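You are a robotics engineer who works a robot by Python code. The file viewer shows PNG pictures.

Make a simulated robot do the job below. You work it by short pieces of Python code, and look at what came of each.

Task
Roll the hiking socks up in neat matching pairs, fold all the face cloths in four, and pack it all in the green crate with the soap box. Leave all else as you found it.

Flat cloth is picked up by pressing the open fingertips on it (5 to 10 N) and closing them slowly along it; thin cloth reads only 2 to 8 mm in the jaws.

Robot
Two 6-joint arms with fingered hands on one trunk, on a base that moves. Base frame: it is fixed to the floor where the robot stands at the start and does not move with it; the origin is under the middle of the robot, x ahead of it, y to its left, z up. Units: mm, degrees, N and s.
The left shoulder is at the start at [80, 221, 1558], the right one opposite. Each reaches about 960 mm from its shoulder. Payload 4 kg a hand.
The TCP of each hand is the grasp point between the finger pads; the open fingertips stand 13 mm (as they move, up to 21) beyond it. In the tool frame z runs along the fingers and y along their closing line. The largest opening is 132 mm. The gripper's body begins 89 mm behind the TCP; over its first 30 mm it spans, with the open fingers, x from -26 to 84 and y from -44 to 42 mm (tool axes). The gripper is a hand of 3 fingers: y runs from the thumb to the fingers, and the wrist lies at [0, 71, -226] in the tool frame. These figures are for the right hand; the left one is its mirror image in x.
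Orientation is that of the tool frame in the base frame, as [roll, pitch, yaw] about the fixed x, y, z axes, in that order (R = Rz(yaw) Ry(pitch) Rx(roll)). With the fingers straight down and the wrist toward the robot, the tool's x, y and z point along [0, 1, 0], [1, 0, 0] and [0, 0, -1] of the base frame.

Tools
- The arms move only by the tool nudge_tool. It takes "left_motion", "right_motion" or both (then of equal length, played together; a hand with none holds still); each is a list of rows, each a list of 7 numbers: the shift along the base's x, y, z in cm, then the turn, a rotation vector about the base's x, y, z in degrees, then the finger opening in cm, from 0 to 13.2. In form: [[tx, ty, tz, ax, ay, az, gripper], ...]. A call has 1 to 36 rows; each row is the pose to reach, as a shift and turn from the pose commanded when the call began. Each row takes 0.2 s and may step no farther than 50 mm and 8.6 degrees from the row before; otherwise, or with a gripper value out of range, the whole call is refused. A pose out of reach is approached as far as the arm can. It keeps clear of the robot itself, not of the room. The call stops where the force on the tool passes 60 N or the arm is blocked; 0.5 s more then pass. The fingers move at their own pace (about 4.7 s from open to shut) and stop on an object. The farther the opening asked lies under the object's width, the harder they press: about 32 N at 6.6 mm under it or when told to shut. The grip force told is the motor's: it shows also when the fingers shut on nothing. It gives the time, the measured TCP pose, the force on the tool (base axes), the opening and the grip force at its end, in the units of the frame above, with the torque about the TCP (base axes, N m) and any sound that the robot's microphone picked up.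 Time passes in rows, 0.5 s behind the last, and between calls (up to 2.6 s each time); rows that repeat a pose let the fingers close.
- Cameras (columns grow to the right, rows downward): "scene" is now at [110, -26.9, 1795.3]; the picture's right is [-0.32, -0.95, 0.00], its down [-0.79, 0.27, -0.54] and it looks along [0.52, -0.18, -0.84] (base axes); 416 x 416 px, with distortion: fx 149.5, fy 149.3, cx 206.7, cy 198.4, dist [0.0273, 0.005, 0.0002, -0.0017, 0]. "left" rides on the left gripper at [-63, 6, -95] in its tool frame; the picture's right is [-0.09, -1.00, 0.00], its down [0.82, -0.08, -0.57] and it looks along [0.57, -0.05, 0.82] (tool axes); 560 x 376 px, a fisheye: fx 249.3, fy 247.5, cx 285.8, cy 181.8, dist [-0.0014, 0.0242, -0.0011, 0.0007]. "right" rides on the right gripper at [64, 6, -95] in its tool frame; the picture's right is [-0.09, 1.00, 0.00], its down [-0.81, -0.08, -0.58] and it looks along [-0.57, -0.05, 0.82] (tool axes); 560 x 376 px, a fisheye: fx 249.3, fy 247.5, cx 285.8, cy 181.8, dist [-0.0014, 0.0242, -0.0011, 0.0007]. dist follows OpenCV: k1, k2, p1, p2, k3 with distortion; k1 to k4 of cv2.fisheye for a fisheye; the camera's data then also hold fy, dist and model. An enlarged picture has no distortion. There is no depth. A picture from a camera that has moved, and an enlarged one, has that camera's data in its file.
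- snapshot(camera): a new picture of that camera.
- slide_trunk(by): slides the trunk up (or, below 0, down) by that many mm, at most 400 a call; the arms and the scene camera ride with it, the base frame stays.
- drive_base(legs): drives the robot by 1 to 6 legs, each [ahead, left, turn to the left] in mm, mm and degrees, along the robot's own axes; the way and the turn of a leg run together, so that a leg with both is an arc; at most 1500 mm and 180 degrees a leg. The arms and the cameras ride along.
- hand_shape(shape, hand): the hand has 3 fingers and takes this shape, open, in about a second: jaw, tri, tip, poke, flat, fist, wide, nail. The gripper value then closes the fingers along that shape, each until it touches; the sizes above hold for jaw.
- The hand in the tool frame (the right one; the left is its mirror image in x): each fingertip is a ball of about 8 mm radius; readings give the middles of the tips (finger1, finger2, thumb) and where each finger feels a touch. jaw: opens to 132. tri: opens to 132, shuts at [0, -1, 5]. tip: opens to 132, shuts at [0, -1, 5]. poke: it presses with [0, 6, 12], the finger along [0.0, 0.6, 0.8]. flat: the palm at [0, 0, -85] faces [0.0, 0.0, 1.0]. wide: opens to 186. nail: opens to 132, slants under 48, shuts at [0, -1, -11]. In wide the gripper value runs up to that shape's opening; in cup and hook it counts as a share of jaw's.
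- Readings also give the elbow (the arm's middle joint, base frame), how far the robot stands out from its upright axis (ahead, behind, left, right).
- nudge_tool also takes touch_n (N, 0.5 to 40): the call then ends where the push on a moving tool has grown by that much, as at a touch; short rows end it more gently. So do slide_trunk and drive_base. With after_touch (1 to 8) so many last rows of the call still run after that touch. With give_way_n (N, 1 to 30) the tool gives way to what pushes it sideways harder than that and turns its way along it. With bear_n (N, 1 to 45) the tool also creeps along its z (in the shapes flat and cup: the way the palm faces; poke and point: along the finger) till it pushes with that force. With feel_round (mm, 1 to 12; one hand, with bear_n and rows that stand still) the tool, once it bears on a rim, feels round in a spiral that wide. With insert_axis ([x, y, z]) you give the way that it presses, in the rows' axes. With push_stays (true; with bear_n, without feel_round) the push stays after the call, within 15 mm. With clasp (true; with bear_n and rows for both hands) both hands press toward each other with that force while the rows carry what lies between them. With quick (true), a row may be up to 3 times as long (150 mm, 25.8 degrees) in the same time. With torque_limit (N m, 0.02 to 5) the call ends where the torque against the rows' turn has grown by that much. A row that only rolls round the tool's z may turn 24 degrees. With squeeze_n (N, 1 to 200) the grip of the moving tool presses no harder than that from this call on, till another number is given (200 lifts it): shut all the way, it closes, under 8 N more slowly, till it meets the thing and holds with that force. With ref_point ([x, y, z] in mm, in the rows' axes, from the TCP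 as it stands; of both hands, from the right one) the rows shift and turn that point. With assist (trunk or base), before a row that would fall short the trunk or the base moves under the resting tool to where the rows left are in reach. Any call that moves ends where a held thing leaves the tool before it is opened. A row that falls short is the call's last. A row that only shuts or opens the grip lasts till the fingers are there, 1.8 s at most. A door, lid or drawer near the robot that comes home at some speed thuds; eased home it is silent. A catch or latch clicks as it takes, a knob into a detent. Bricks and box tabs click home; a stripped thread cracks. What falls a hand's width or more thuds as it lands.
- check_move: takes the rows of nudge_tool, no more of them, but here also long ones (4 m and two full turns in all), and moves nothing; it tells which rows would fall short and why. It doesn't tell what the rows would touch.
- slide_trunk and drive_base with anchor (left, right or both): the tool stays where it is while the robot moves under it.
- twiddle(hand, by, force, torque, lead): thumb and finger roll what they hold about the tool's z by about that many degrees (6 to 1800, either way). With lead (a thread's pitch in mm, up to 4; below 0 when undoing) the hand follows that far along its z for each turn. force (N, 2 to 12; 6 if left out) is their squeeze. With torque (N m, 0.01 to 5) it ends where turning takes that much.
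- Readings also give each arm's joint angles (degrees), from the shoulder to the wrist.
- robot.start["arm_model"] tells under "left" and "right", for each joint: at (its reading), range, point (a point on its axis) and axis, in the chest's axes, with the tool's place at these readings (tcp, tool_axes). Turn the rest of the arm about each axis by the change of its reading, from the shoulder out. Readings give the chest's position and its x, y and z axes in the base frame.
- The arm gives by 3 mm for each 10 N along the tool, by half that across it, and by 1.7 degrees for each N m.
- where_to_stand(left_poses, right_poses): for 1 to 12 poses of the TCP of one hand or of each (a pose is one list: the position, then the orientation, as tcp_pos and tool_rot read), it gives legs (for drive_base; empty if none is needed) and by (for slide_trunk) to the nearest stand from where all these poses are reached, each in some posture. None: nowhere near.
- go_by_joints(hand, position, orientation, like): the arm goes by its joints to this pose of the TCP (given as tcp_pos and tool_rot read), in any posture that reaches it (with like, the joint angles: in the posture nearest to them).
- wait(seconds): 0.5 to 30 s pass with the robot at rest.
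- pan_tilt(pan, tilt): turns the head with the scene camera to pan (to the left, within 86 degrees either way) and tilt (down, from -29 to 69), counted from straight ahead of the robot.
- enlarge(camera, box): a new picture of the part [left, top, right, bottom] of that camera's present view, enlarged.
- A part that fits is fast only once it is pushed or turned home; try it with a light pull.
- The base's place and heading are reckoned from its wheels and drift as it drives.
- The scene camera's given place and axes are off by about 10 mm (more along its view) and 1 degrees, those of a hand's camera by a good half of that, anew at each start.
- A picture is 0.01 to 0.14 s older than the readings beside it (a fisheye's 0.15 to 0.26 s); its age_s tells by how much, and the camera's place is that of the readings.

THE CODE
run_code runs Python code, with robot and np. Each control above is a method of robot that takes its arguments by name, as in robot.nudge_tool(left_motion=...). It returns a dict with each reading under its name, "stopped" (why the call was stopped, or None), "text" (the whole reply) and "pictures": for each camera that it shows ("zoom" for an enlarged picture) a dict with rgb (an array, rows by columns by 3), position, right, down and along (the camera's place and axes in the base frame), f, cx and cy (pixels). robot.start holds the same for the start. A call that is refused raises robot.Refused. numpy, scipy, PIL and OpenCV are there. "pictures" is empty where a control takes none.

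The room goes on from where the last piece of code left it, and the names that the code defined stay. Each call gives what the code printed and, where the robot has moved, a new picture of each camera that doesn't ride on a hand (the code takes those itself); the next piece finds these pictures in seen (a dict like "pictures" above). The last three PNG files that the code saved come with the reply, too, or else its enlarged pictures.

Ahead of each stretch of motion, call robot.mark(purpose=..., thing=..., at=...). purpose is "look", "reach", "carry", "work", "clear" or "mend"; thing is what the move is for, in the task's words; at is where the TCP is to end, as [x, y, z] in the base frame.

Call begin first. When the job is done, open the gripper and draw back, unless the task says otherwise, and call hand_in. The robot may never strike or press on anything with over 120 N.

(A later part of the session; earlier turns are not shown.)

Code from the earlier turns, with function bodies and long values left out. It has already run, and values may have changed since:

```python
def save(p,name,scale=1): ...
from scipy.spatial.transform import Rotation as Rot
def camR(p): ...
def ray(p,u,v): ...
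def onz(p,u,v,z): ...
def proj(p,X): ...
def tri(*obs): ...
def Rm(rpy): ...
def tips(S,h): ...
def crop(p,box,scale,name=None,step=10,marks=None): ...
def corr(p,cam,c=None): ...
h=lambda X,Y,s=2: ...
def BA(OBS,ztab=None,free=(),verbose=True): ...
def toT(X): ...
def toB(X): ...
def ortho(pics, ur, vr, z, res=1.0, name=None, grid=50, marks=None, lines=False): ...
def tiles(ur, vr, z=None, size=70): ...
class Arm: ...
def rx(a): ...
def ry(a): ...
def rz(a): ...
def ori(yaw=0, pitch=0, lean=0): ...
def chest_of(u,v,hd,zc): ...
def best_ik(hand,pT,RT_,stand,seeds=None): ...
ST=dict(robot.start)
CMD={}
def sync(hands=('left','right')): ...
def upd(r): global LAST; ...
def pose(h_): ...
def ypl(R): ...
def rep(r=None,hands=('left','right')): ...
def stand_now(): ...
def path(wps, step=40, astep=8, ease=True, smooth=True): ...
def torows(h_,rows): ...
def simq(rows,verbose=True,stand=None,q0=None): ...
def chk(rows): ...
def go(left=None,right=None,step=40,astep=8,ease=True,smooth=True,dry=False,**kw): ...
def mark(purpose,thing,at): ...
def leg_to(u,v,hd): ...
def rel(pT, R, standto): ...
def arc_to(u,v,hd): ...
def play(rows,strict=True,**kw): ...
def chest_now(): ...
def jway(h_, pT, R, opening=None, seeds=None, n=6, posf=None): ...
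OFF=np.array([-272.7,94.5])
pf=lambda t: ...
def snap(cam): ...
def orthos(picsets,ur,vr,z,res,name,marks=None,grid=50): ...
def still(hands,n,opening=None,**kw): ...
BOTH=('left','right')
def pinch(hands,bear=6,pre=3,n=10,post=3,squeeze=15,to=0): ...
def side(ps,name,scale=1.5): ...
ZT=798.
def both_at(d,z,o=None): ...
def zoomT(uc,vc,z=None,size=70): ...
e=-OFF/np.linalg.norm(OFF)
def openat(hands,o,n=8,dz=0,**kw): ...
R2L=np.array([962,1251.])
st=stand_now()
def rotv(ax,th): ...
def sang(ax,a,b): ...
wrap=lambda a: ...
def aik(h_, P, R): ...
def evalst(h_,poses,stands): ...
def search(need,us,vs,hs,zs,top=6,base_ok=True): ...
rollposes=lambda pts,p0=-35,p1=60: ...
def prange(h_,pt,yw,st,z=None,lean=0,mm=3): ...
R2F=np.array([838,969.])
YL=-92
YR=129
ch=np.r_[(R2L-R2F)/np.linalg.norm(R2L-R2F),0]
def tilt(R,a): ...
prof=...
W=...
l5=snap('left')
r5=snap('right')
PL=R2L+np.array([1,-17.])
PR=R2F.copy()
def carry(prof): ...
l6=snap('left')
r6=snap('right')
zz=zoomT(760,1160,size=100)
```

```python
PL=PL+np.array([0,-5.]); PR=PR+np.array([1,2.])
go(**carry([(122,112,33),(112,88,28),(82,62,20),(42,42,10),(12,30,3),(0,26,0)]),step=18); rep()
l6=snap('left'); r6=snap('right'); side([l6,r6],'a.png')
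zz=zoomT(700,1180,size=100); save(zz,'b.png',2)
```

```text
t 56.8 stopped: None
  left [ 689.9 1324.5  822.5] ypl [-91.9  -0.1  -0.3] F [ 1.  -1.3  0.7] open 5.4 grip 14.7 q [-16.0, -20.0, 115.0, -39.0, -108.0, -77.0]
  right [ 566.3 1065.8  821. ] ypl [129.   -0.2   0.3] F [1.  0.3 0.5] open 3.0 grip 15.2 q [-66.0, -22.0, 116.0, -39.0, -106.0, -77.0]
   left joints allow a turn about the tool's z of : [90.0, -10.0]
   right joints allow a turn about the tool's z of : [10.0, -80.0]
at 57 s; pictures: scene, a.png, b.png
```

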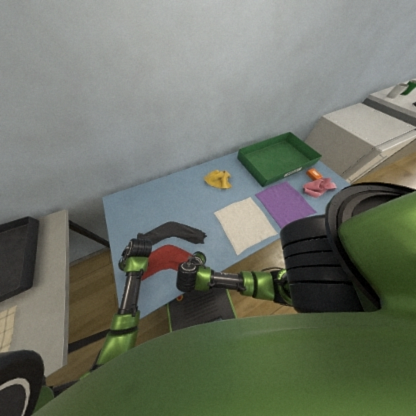

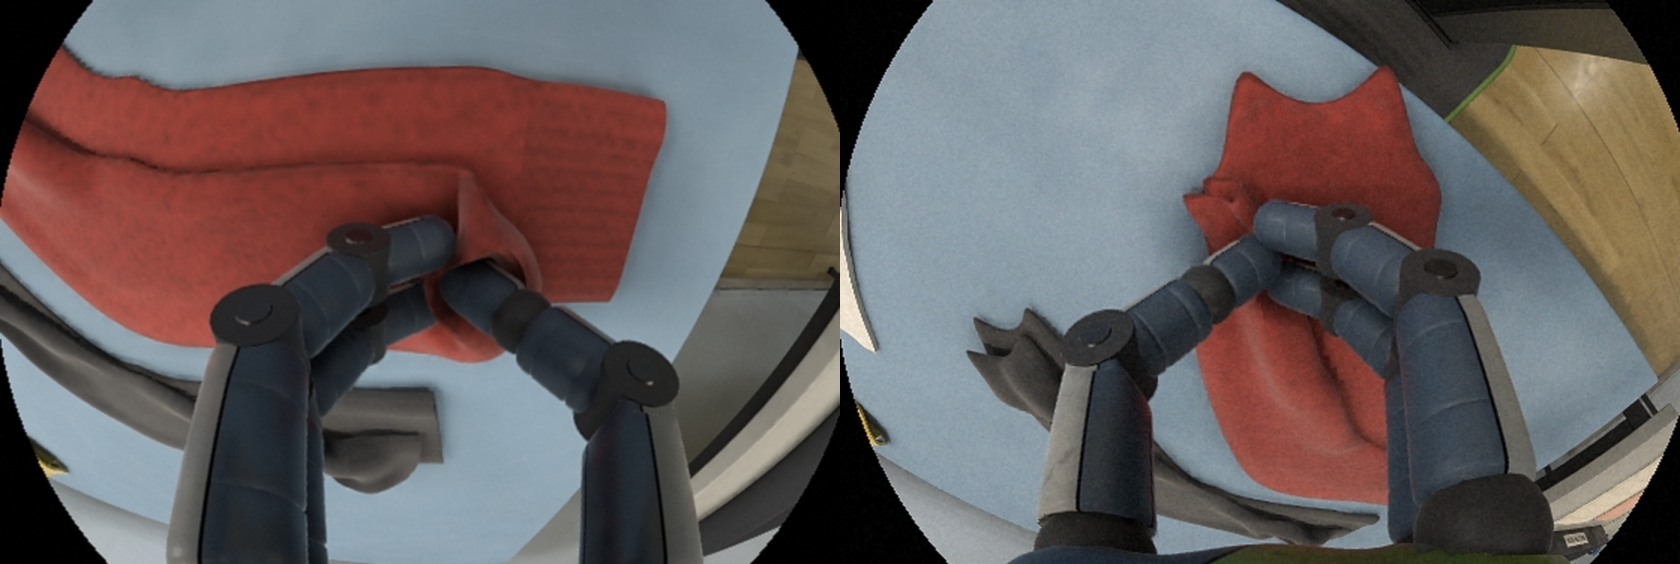

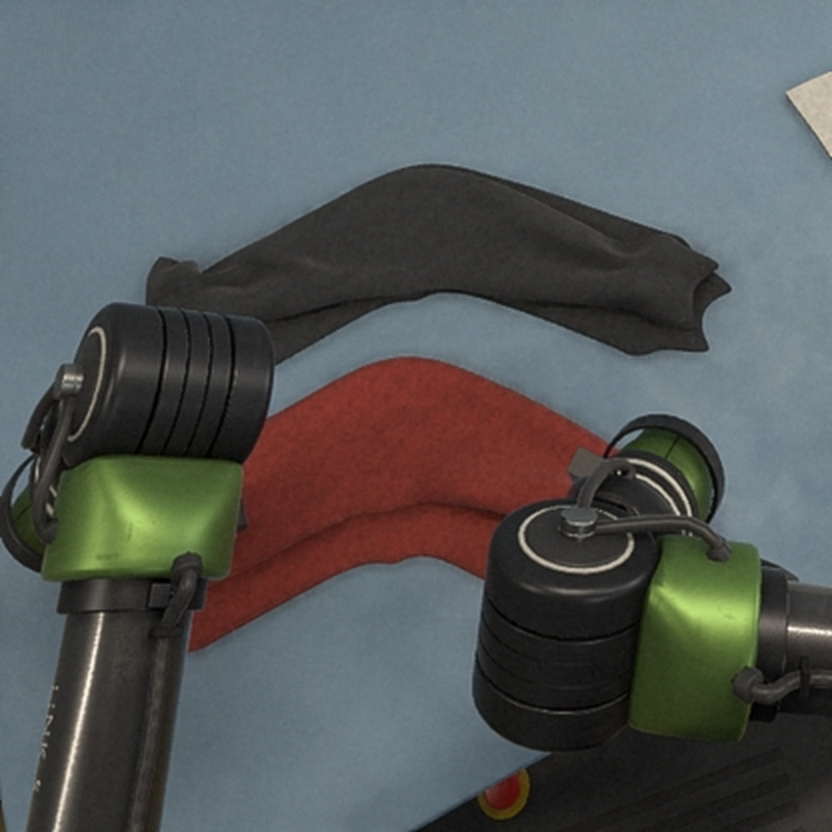

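```python
tl=tiles((480,900),(950,1420))
orthos([[corr(l6,'left')],[corr(r6,'right')],tl],(470,900),(940,1440),ZT+6,0.8,'c.png',marks=[pose('left')[0],pose('right')[0]])
```

```text
at 57 s; pictures: c.png
```

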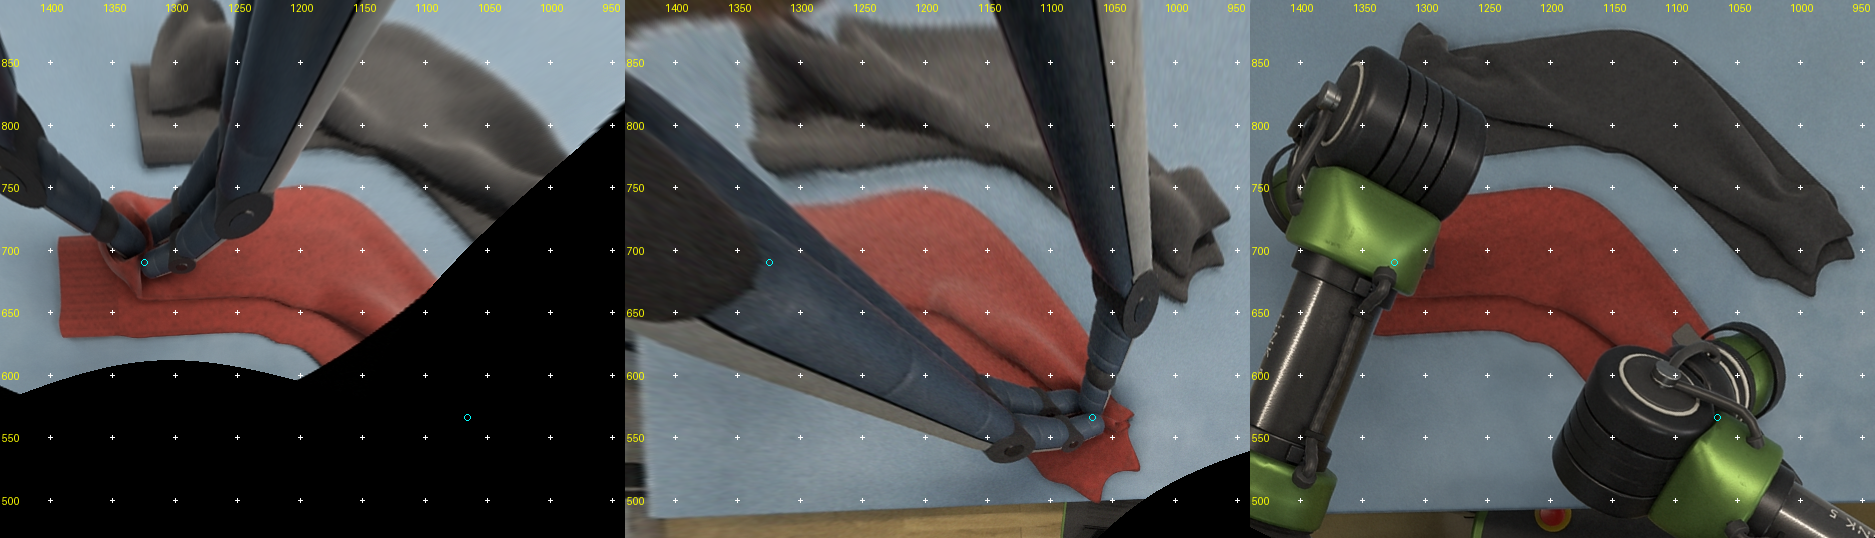

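```python
mark('mend','red hiking socks',np.r_[PL+OFF-e*25,ZT+26])
go(**carry([(12,48,3),(8,66,6),(-8,68,6)]),step=15); rep()
l6=snap('left'); r6=snap('right'); side([l6,r6],'a.png')
tl=tiles((480,900),(950,1420))
orthos([[corr(l6,'left')],[corr(r6,'right')],tl],(470,900),(940,1440),ZT+6,0.8,'c.png',marks=[pose('left')[0],pose('right')[0]])
```

```text
t 58.6 stopped: None
  left [ 682.3 1327.1  863.8] ypl [-92.    2.1   5.4] F [ 0.5 -0.2 -0.6] open 5.4 grip 15.3 q [-16.0, -24.0, 126.0, -39.0, -108.0, -76.0]
  right [ 558.8 1068.   863.2] ypl [128.8  -5.4  -2.5] F [ 0.4  0.7 -0.8] open 3.0 grip 14.7 q [-74.0, -22.0, 122.0, -45.0, -115.0, -76.0]
   left joints allow a turn about the tool's z of : [90.0, -10.0]
   right joints allow a turn about the tool's z of : [0.0, -90.0]
at 59 s; pictures: scene, a.png, c.png
```

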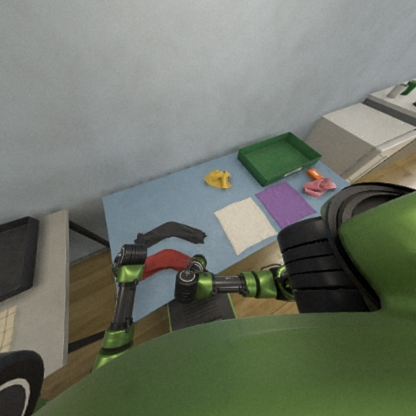

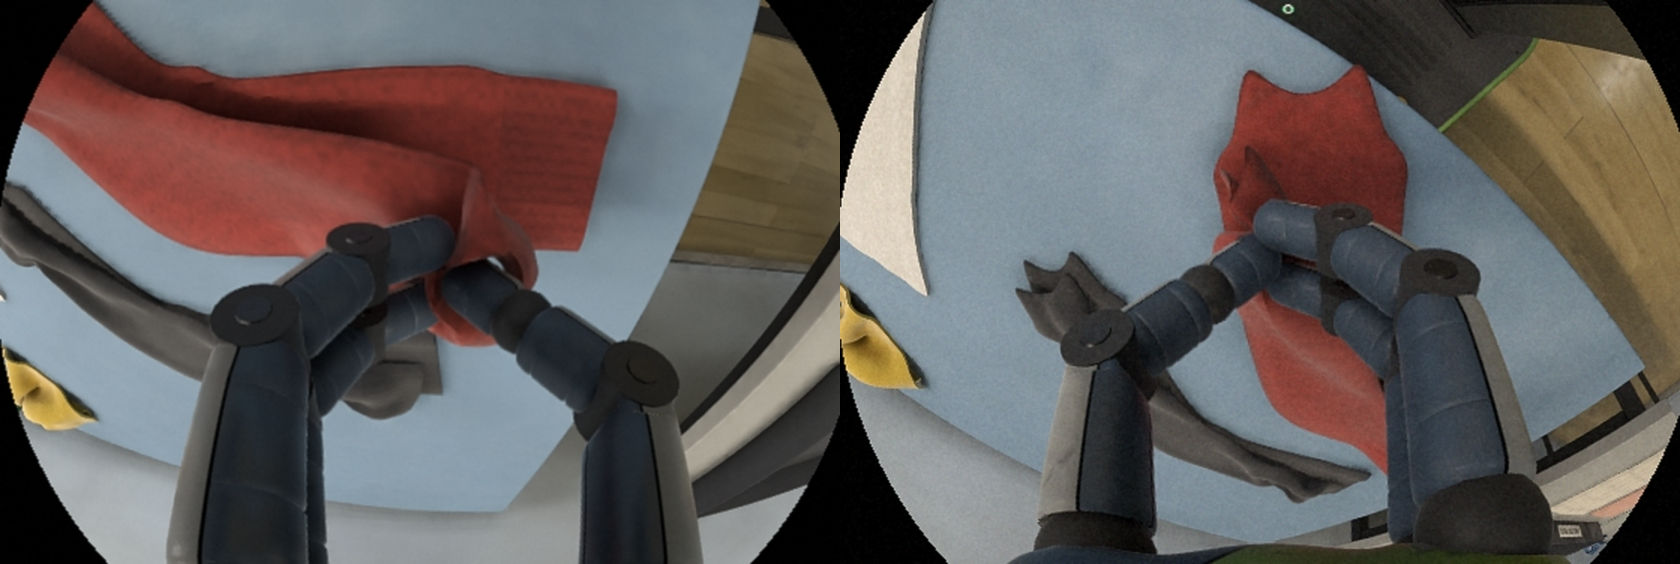

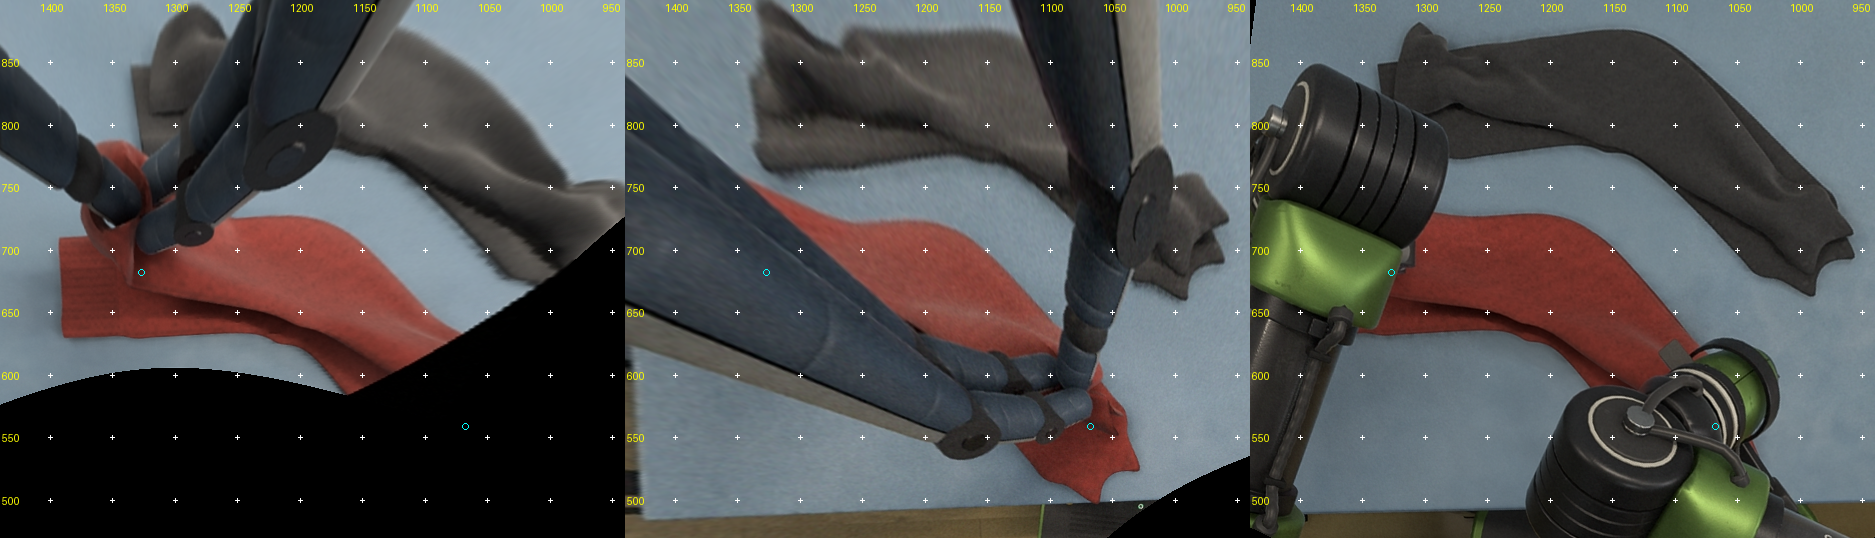

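```python
TL=np.array([668,1331.]); TR=np.array([543,1067.])
W=dict(left=[(np.r_[TL+[6,-2],ZT+45],tilt(ori(YL),3),0),(np.r_[TL,ZT+27],ori(YL),0)],right=[(np.r_[TR+[7,0],ZT+45],tilt(ori(YR),10),0),(np.r_[TR,ZT+27],tilt(ori(YR),5),0)])
go(**W,step=15); rep()
l6=snap('left'); r6=snap('right'); side([l6,r6],'a.png')
tl=tiles((480,900),(950,1420))
orthos([[corr(l6,'left')],[corr(r6,'right')],tl],(470,900),(940,1440),ZT+6,0.8,'c.png',marks=[pose('left')[0],pose('right')[0]])
```

```text
t 60.2 stopped: None
  left [ 667.4 1331.7  823.1] ypl [-91.9   0.2  -0.3] F [ 0.7 -0.1  0.8] open 5.4 grip 14.9 q [-17.0, -23.0, 118.0, -38.0, -108.0, -76.0]
  right [ 542.9 1067.5  822.2] ypl [128.9  -4.5  -2. ] F [ 0.7  0.7 -0.2] open 3.0 grip 15.5 q [-76.0, -23.0, 116.0, -42.0, -112.0, -69.0]
   left joints allow a turn about the tool's z of : [90.0, -10.0]
   right joints allow a turn about the tool's z of : [0.0, -100.0]
at 60 s; pictures: scene, a.png, c.png
```

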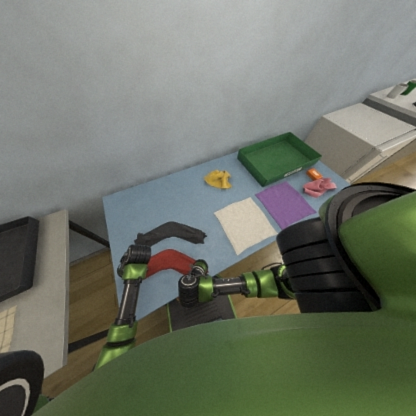

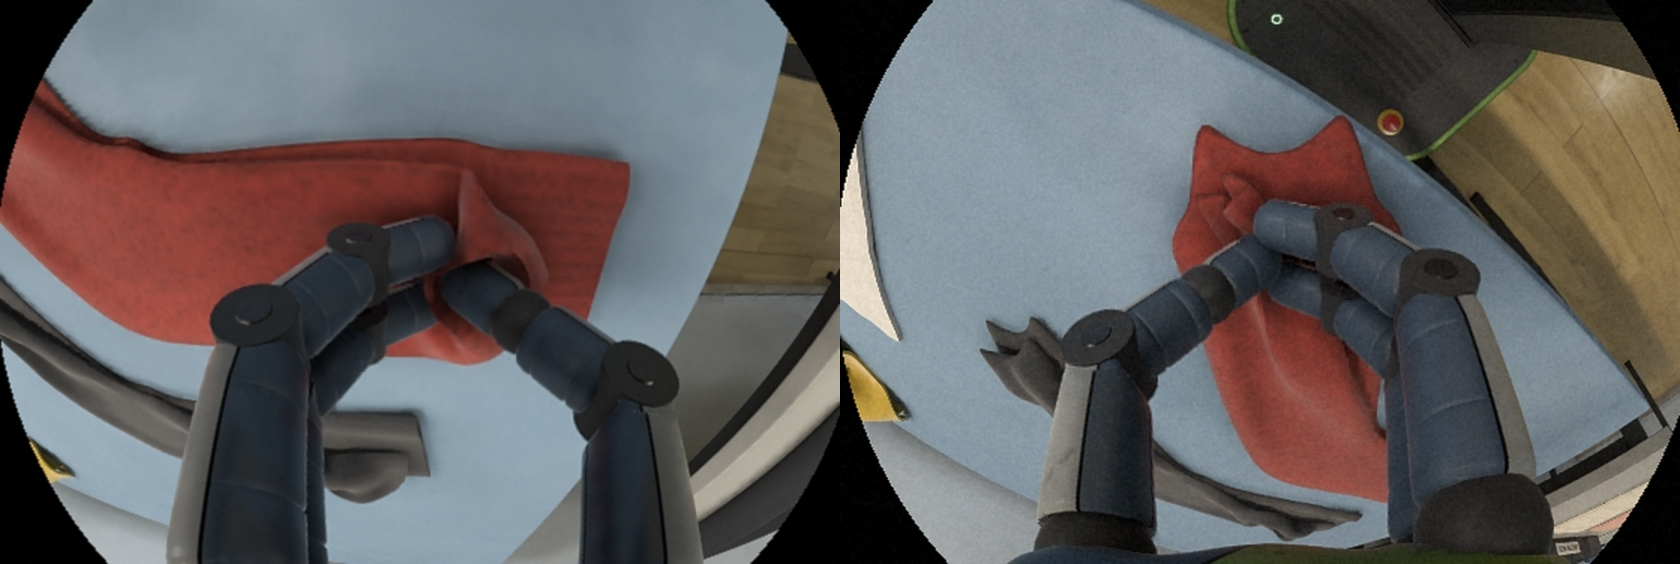

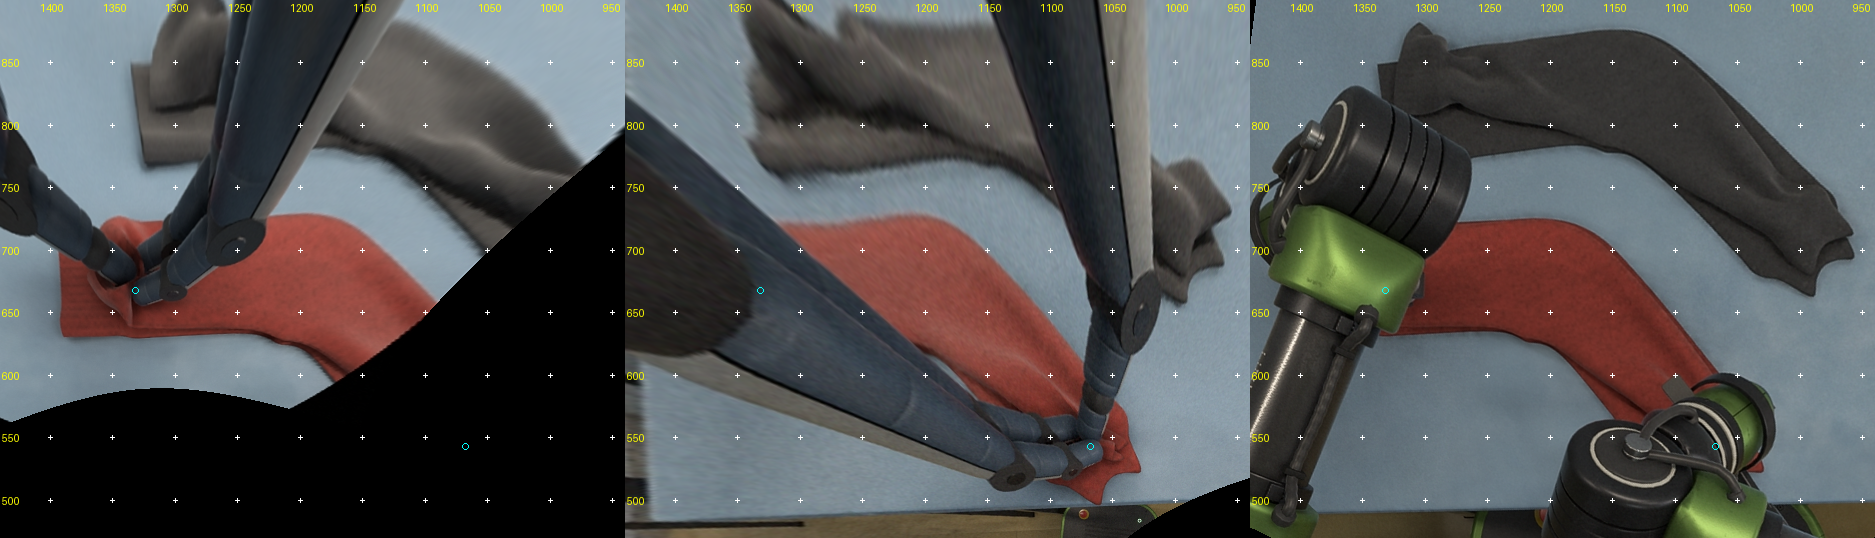

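```python
mark('clear','red hiking socks',np.r_[TL+[0,20],ZT+70])
n=6
rows={'left':[(np.r_[TL+[0,19*(i+1)/n],ZT+27],ori(YL),5+37*(i+1)/n) for i in range(n)],'right':[(np.r_[TR,ZT+27],CMD['right'][1],3+29*(i+1)/n) for i in range(n)]}
rows['left']+=[rows['left'][-1]]+[(np.r_[TL+[3*k,20],ZT+27+12*k],tilt(ori(YL),2*k),42) for k in (1,2,3,4)]
rows['right']+=[rows['right'][-1]]+[(np.r_[TR+[6*k,-3*k],ZT+27+12*k],tilt(ori(YR),5+2*k),32) for k in (1,2,3,4)]
play(rows); rep()
l6=snap('left'); r6=snap('right'); side([l6,r6],'a.png')
```

```text
t 64.0 stopped: None
  left [ 679.4 1352.2  870.4] ypl [-92.1   2.9   7.2] F [-0.5 -0.4 -0.2] open 41.1 grip 0.0 q [-10.0, -28.0, 129.0, -38.0, -102.0, -80.0]
  right [ 567.8 1055.3  869.2] ypl [128.4 -11.5  -6. ] F [ 0.2  0.9 -0.5] open 31.2 grip 0.0 q [-77.0, -24.0, 122.0, -52.0, -115.0, -73.0]
   left joints allow a turn about the tool's z of : [80.0, -20.0]
   right joints allow a turn about the tool's z of : [0.0, -100.0]
at 64 s; pictures: scene, a.png
```

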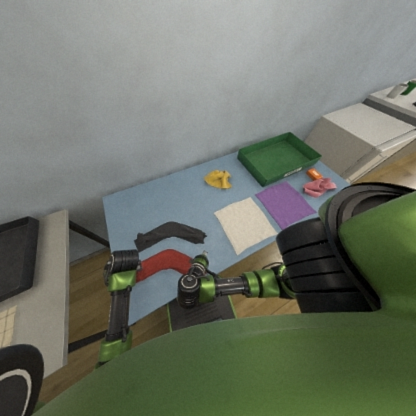

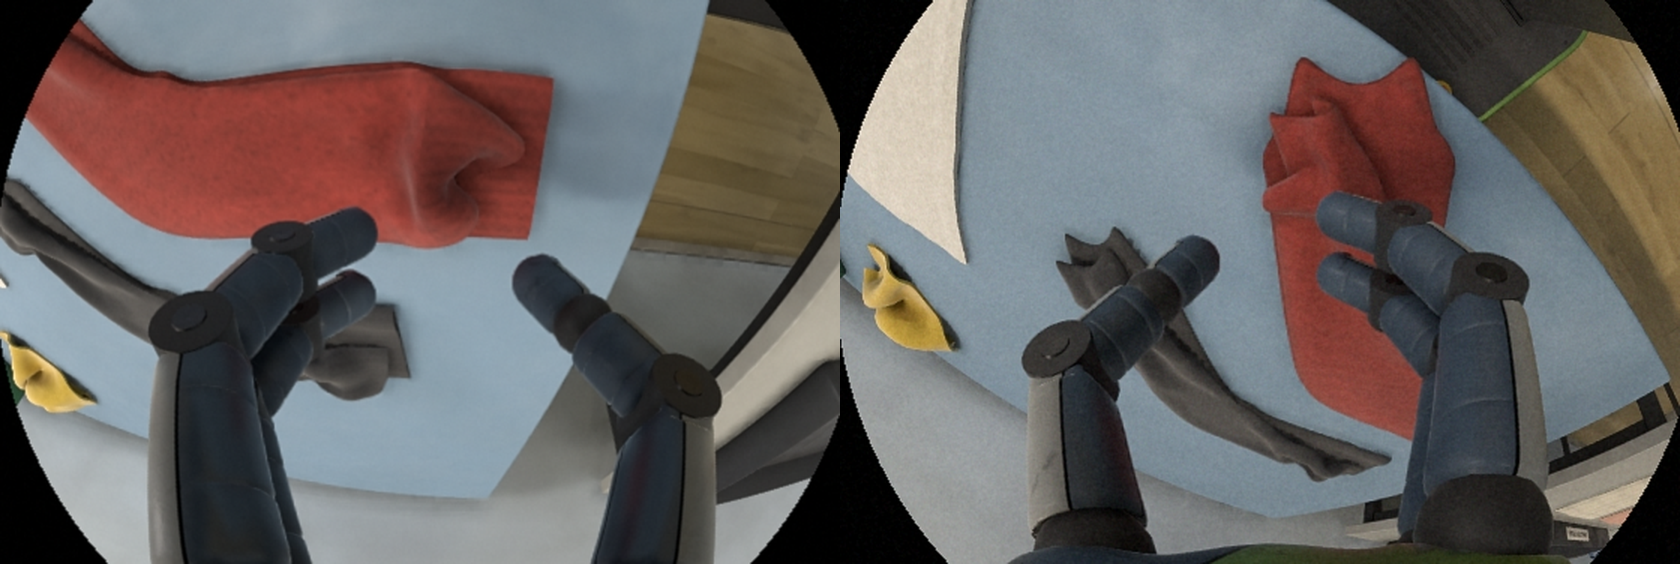

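```python
rp=[((535,1060),-141),((600,1115),-141),((665,1180),-115),((675,1230),-87),((668,1370),-87)]
gp=[((700,1000),-141),((760,1055),-141),((820,1130),-115),((825,1180),-87),((815,1310),-87)]
search({'left':rollposes(rp,-40,70)},range(50,420,20),range(700,1200,40),range(-40,41,10),range(1330,1531,25))
print()
search({'left':rollposes(gp,-40,70)},range(50,460,20),range(700,1200,40),range(-40,41,10),range(1330,1531,25))
print()
search({'left':rollposes(rp+gp,-40,70)},range(50,460,20),range(700,1200,40),range(-40,41,10),range(1330,1531,25))
print(); search({'left':rollposes(rp,-40,70)},range(50,420,20),range(700,1200,20),[-8,0],[1420])
```

```text
[ 150.  980.  -20. 1430.] 6.5
[ 190.  940.    0. 1405.] 6.3
[ 130.  980.  -20. 1405.] 5.9
[ 230.  940.    0. 1430.] 5.9
[  50. 1060.  -40. 1405.] 5.9
[ 110. 1020.  -30. 1430.] 5.8

[ 290.  940.  -30. 1430.] 8.0
[ 250.  980.  -40. 1430.] 8.0
[ 430.  860.   10. 1430.] 7.9
[ 390.  860.    0. 1430.] 7.7
[ 330.  900.  -10. 1430.] 7.5
[ 270.  980.  -40. 1430.] 6.8

[ 150. 1020.  -30. 1380.] -0.9
[ 330.  940.   20. 1380.] -1.0
[ 210.  980.  -10. 1380.] -1.0
[ 290.  940.   10. 1380.] -1.0
[ 130. 1060.  -40. 1380.] -2.0
[ 230.  980.    0. 1355.] -2.2

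[ 190.  940.   -8. 1420.] 7.0
[ 230.  920.    0. 1420.] 6.9
[ 210.  940.    0. 1420.] 6.5
[ 170.  960.   -8. 1420.] 6.2
[ 230.  940.    0. 1420.] 5.4
[ 210.  920.   -8. 1420.] 5.3
at 64 s; pictures: none, as the robot has not moved
```

```python
mark('reach','red hiking socks',[535,1060,ZT+70])
upd(robot.drive_base(legs=[arc_to(200,930,-5)])); sync(); rep(); print(stand_now())
W=dict(left=[([560,1120,ZT+85],ori(-120,0),55),([535,1070,ZT+80],ori(-141,-10),55)],right=[([470,750,ZT+85],ori(128,-10),45),([560,620,ZT+110],ori(135,0),45)])
rows=go(**W,dry=True)
```

```text
t 65.7 stopped: None
  left [ 519.  1145.6  872.1] ypl [-89.6   2.6   7.5] F [-0.2 -0.9 -0.1] open 41.1 grip 0.1 q [-10.0, -28.0, 128.0, -38.0, -102.0, -80.0]
  right [421. 844. 870.] ypl [130.9 -11.5  -6.3] F [ 0.3  0.8 -0.7] open 31.2 grip 0.1 q [-77.0, -24.0, 122.0, -52.0, -115.0, -73.0]
(np.float64(197.0795995725613), np.float64(931.292028008572), np.float64(-4.52728251032557), 1420.0)
left 9 margins [13, 15, 17, 19, 22, 21, 21, 21, 21] end q [ -36.  -27.  126.  -49.  -88. -104.] max dq 8
right 9 margins [2, 4, 8, 13, 18, 17, 17, 18, 19] end q [   1.  -18.  128.  -25.  -78. -143.] max dq 14
every row is in reach
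left fingertips at the last pose, as now bent (base frame): [[795.0, 872.0, 867.0], [805.0, 850.0, 866.0], [854.0, 883.0, 878.0]]
right fingertips at the last pose, as now bent (base frame): [[697.0, 448.0, 903.0], [719.0, 458.0, 902.0], [731.0, 410.0, 904.0]]
at 66 s; pictures: scene
```

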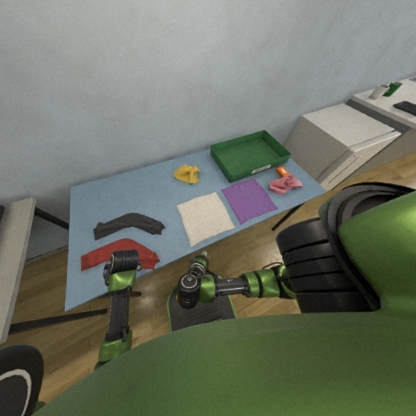

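```python
tl_all=tiles((480,1260),(-150,1470))
ortho(tl_all,(460,1260),(-150,1470),ZT+3,1.0,'a.png')
play(rows); rep()
l7=snap('left'); r7=snap('right'); side([l7,r7],'b.png')
orthos([[corr(l7,'left')],tl_all],(450,780),(980,1330),ZT+6,0.5,'c.png',marks=[pose('left')[0]])
```

```text
t 68.2 stopped: None
  left [ 537.3 1073.3  876.3] ypl [-141.2   -9.7   -0.2] F [0.4 0.1 0.2] open 54.0 grip 0.1 q [-36.0, -27.0, 126.0, -49.0, -89.0, -104.0]
  right [562.5 622.  907.5] ypl [134.9   0.1   0.2] F [ 0.1  0.6 -0.6] open 43.5 grip 0.1 q [2.0, -18.0, 128.0, -24.0, -78.0, -143.0]
   left joints allow a turn about the tool's z of : [50.0, -40.0]
   right joints allow a turn about the tool's z of : [60.0, -20.0]
at 68 s; pictures: scene, a.png, b.png, c.png
```

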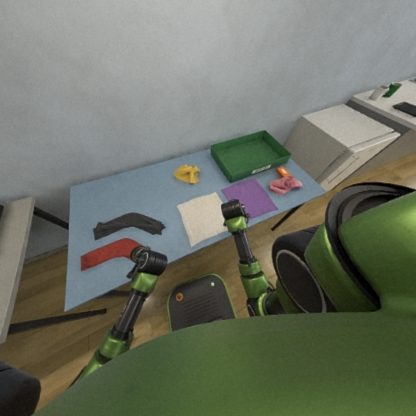

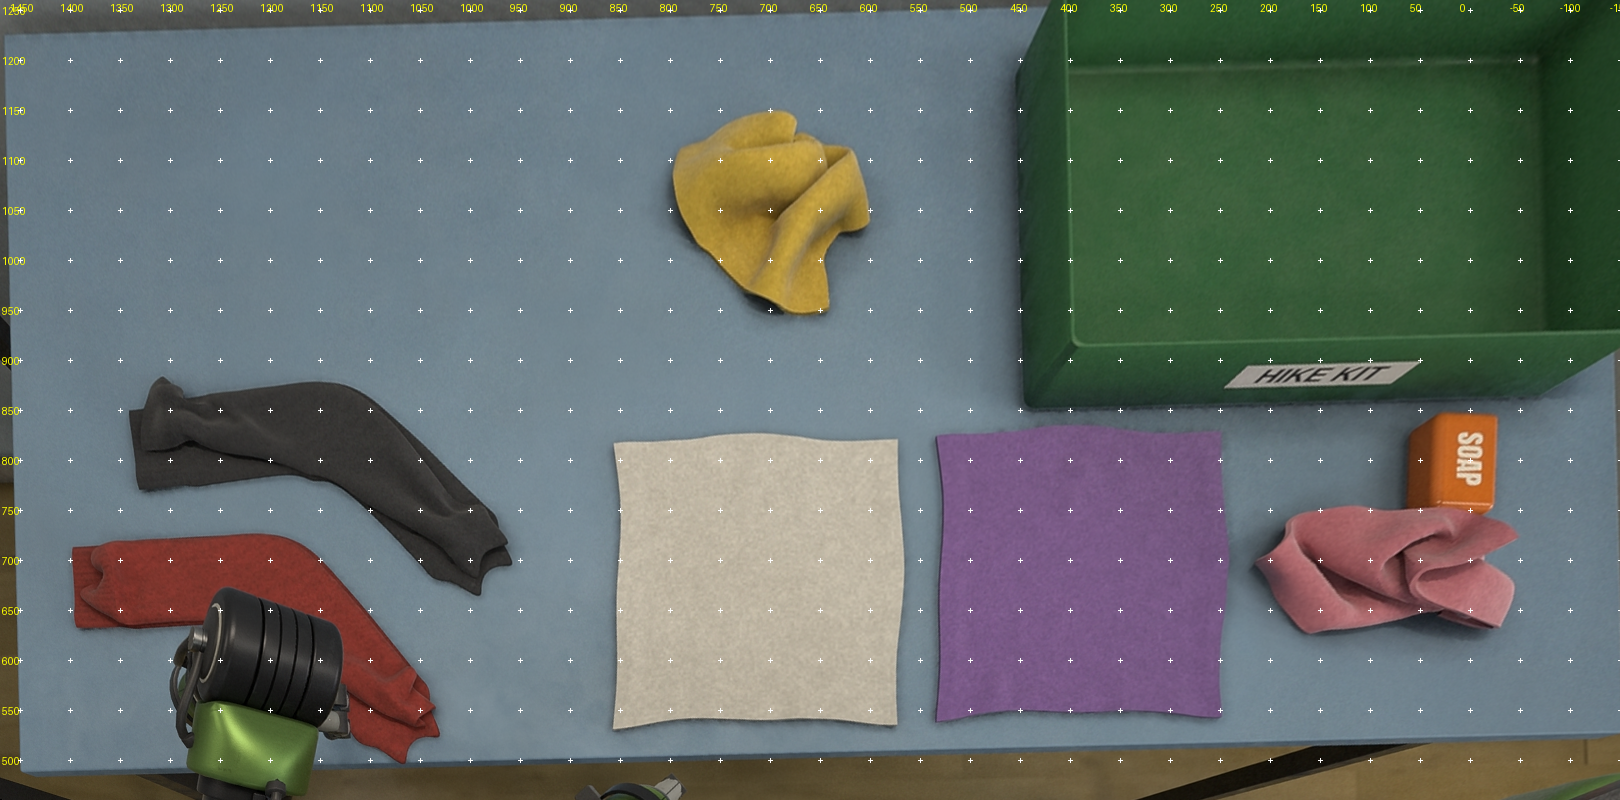

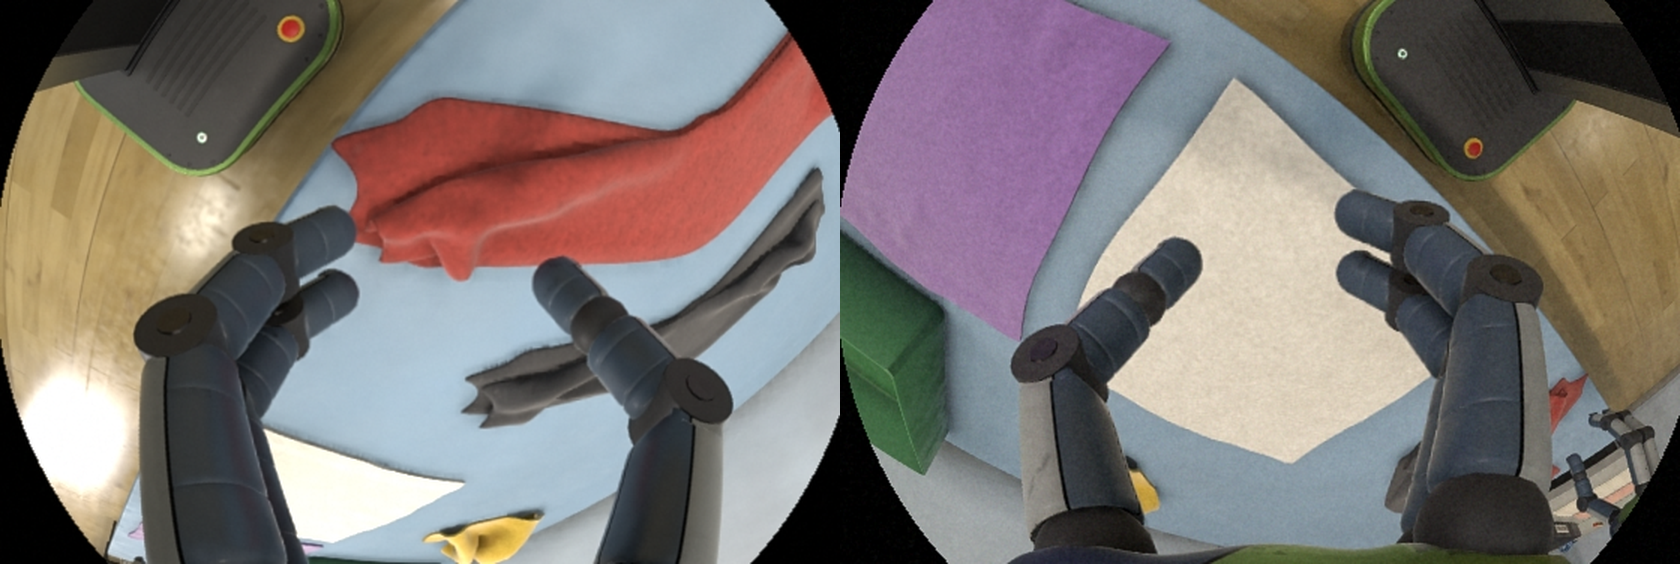

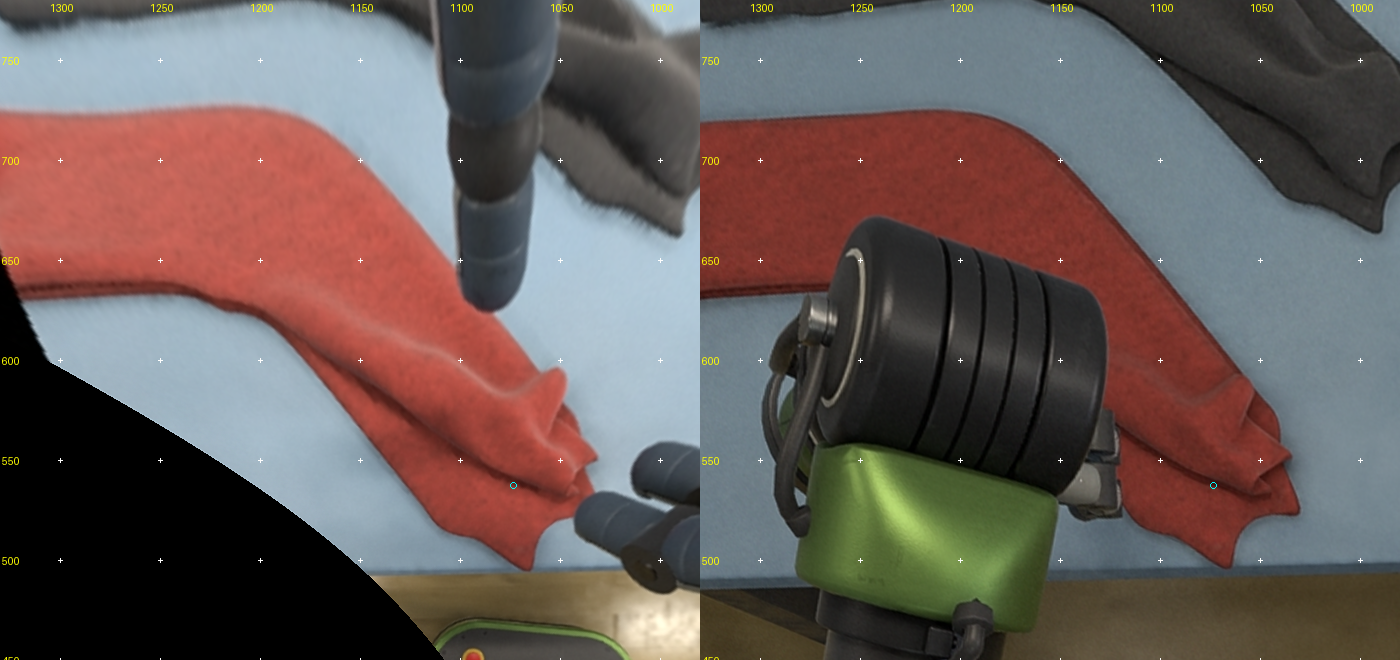

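```python
def dvec(a): return np.array([np.cos(np.radians(a)),np.sin(np.radians(a)),0])
UP=np.array([0,0,1.])
RD=39; d_=dvec(RD); n_=dvec(RD+90)
notch=np.array([517,1056,ZT])-n_*5
def tcp_for_finger(pf,R,o): return pf-R@np.array([0,o/2+8,4.5])
def tcp_for_thumb(pt,R,o): return pt-R@np.array([0,-(o/2+8.5),3.5])
R0=ori(RD-180,-8); o=60
p0=tcp_for_finger(notch-d_*9+UP*11,R0,o); print(p0)
mark('work','red hiking socks',p0)
go(left=[(p0+UP*22,R0,o),(p0,R0,o)],step=22); rep(hands=['left'])
l7=snap('left')
pinch(['left'],bear=4,pre=2,n=8,post=2,squeeze=8); rep(hands=['left'])
l8=snap('left'); side([l7,l8],'a.png')
zz=zoomT(580,1110,size=70); save(zz,'b.png',2)
```

```text
[ 541.9 1069.7  818.7]
t 69.4 stopped: None
  left [ 544.6 1072.3  819.7] ypl [-140.9   -7.6    0. ] F [ 0.1 -0.2  6.1] open 59.1 grip 0.1 q [-33.0, -26.0, 117.0, -47.0, -81.0, -100.0]
   left_touch : [[-11.7, 39.5, 14.6], None, None]
   left joints allow a turn about the tool's z of : [50.0, -50.0]
t 75.5 stopped: None
  left [ 544.9 1073.1  815.2] ypl [-140.9   -7.9    0. ] F [1.8 0.3 5.2] open 11.7 grip 7.5 q [-33.0, -26.0, 116.0, -47.0, -81.0, -99.0]
   left_mean force : [0.69, -0.43, 3.15]
   right_mean force : [0.41, 0.66, -0.62]
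   left joints allow a turn about the tool's z of : [50.0, -50.0]
at 75 s; pictures: scene, a.png, b.png
```

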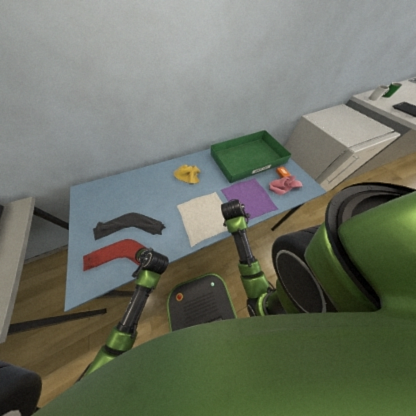

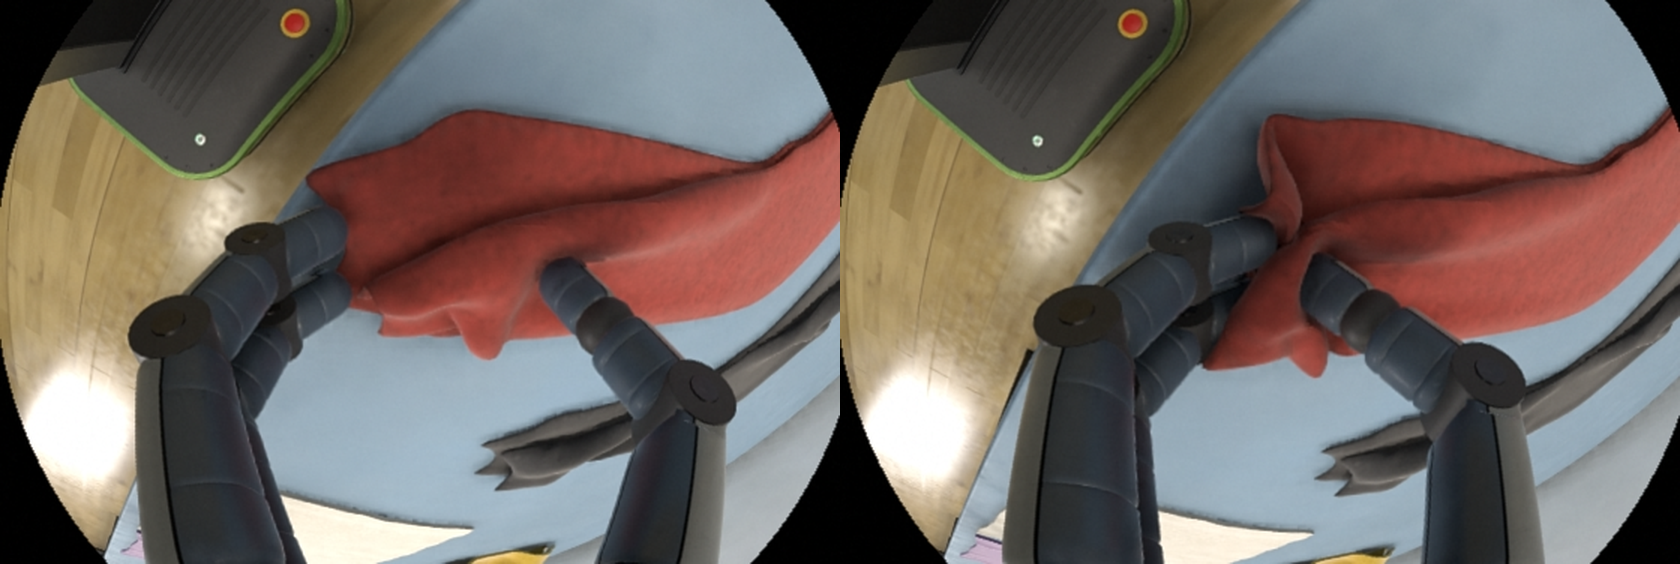

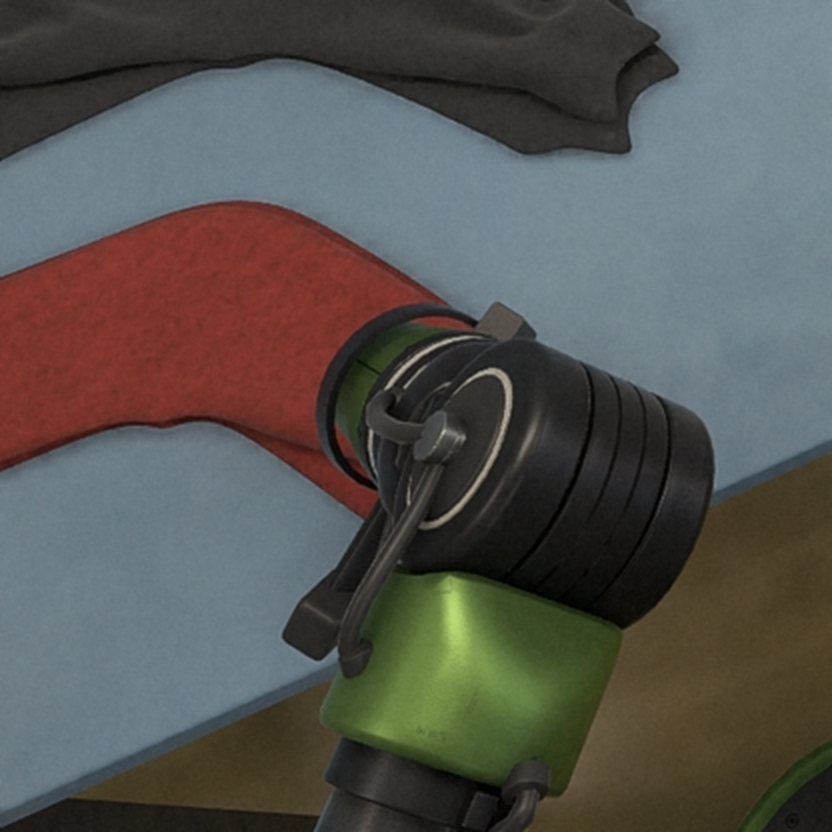

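```python
ZT=801.
pA=pose('left')[0].copy(); pA[2]=ZT; CMD['left'][2]=0
w=[(pA+d_*s_+UP*z_,ori(RD-180,pp),0) for s_,z_,pp in ((3,27,5),(14,40,30),(28,41,52),(36,35,65))]
go(left=w,step=20,astep=8); rep(hands=['left'])
l7=snap('left'); r7=snap('right'); side([l7],'a.png',2)
zz=zoomT(580,1110,size=60); save(zz,'b.png',2)
```

```text
t 78.3 stopped: None
  left [ 573.  1095.6  834.9] ypl [-140.7   64.9   -0.5] F [-1.8 -0.3  0.9] open 7.8 grip 8.5 q [14.0, 6.0, 81.0, 13.0, -108.0, -148.0]
   left joints allow a turn about the tool's z of : [30.0, -20.0]
at 78 s; pictures: scene, a.png, b.png
```

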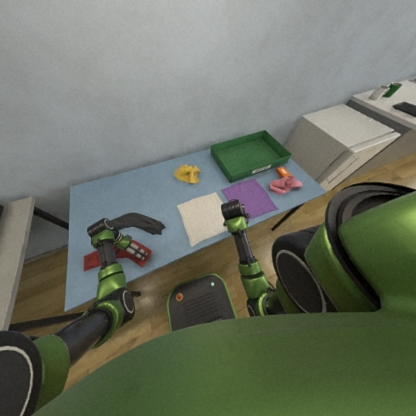

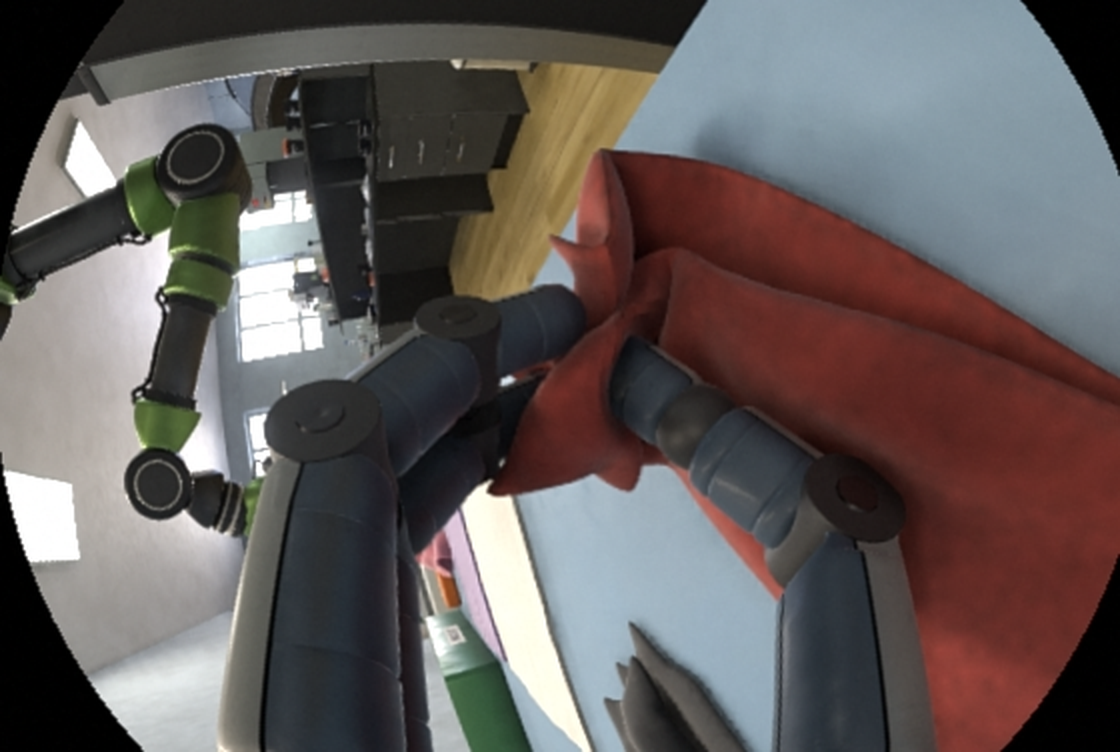

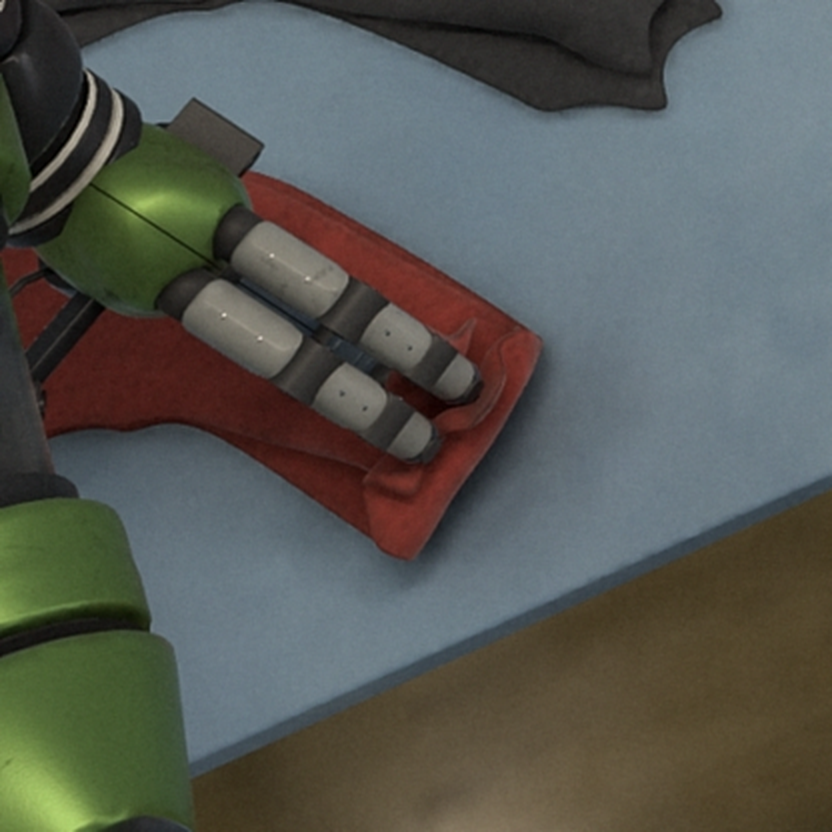

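```python
w=[(pA+d_*s_+UP*z_,ori(RD-180,pp),0) for s_,z_,pp in ((48,40,65),(62,36,65))]
go(left=w,step=12); 
l7=snap('left'); zz=zoomT(600,1120,size=60); save(zz,'b.png',2)
R1=ori(RD-180,65); pB=CMD['left'][0].copy(); yv=R1[:,1]; zv=R1[:,2]
rows={'left':[(pB+yv*4,R1,16),(pB+yv*8,R1,24),(pB+yv*9,R1,26),(pB+yv*9-zv*10,R1,26),(pB+yv*9-zv*24,R1,26),(pB+yv*9-zv*38,R1,26)]}
play(rows); rep(hands=['left'])
l8=snap('left'); side([l7,l8],'a.png')
zz=zoomT(600,1120,size=60); save(zz,'c.png',2)
```

```text
t 82.8 stopped: None
  left [ 617.  1131.8  859. ] ypl [-140.8   65.    -0.5] F [-2.2 -0.4 -0.5] open 27.0 grip 0.0 q [17.0, 13.0, 76.0, 12.0, -111.0, -151.0]
   left joints allow a turn about the tool's z of : [20.0, -10.0]
at 83 s; pictures: scene, b.png, a.png, c.png
```

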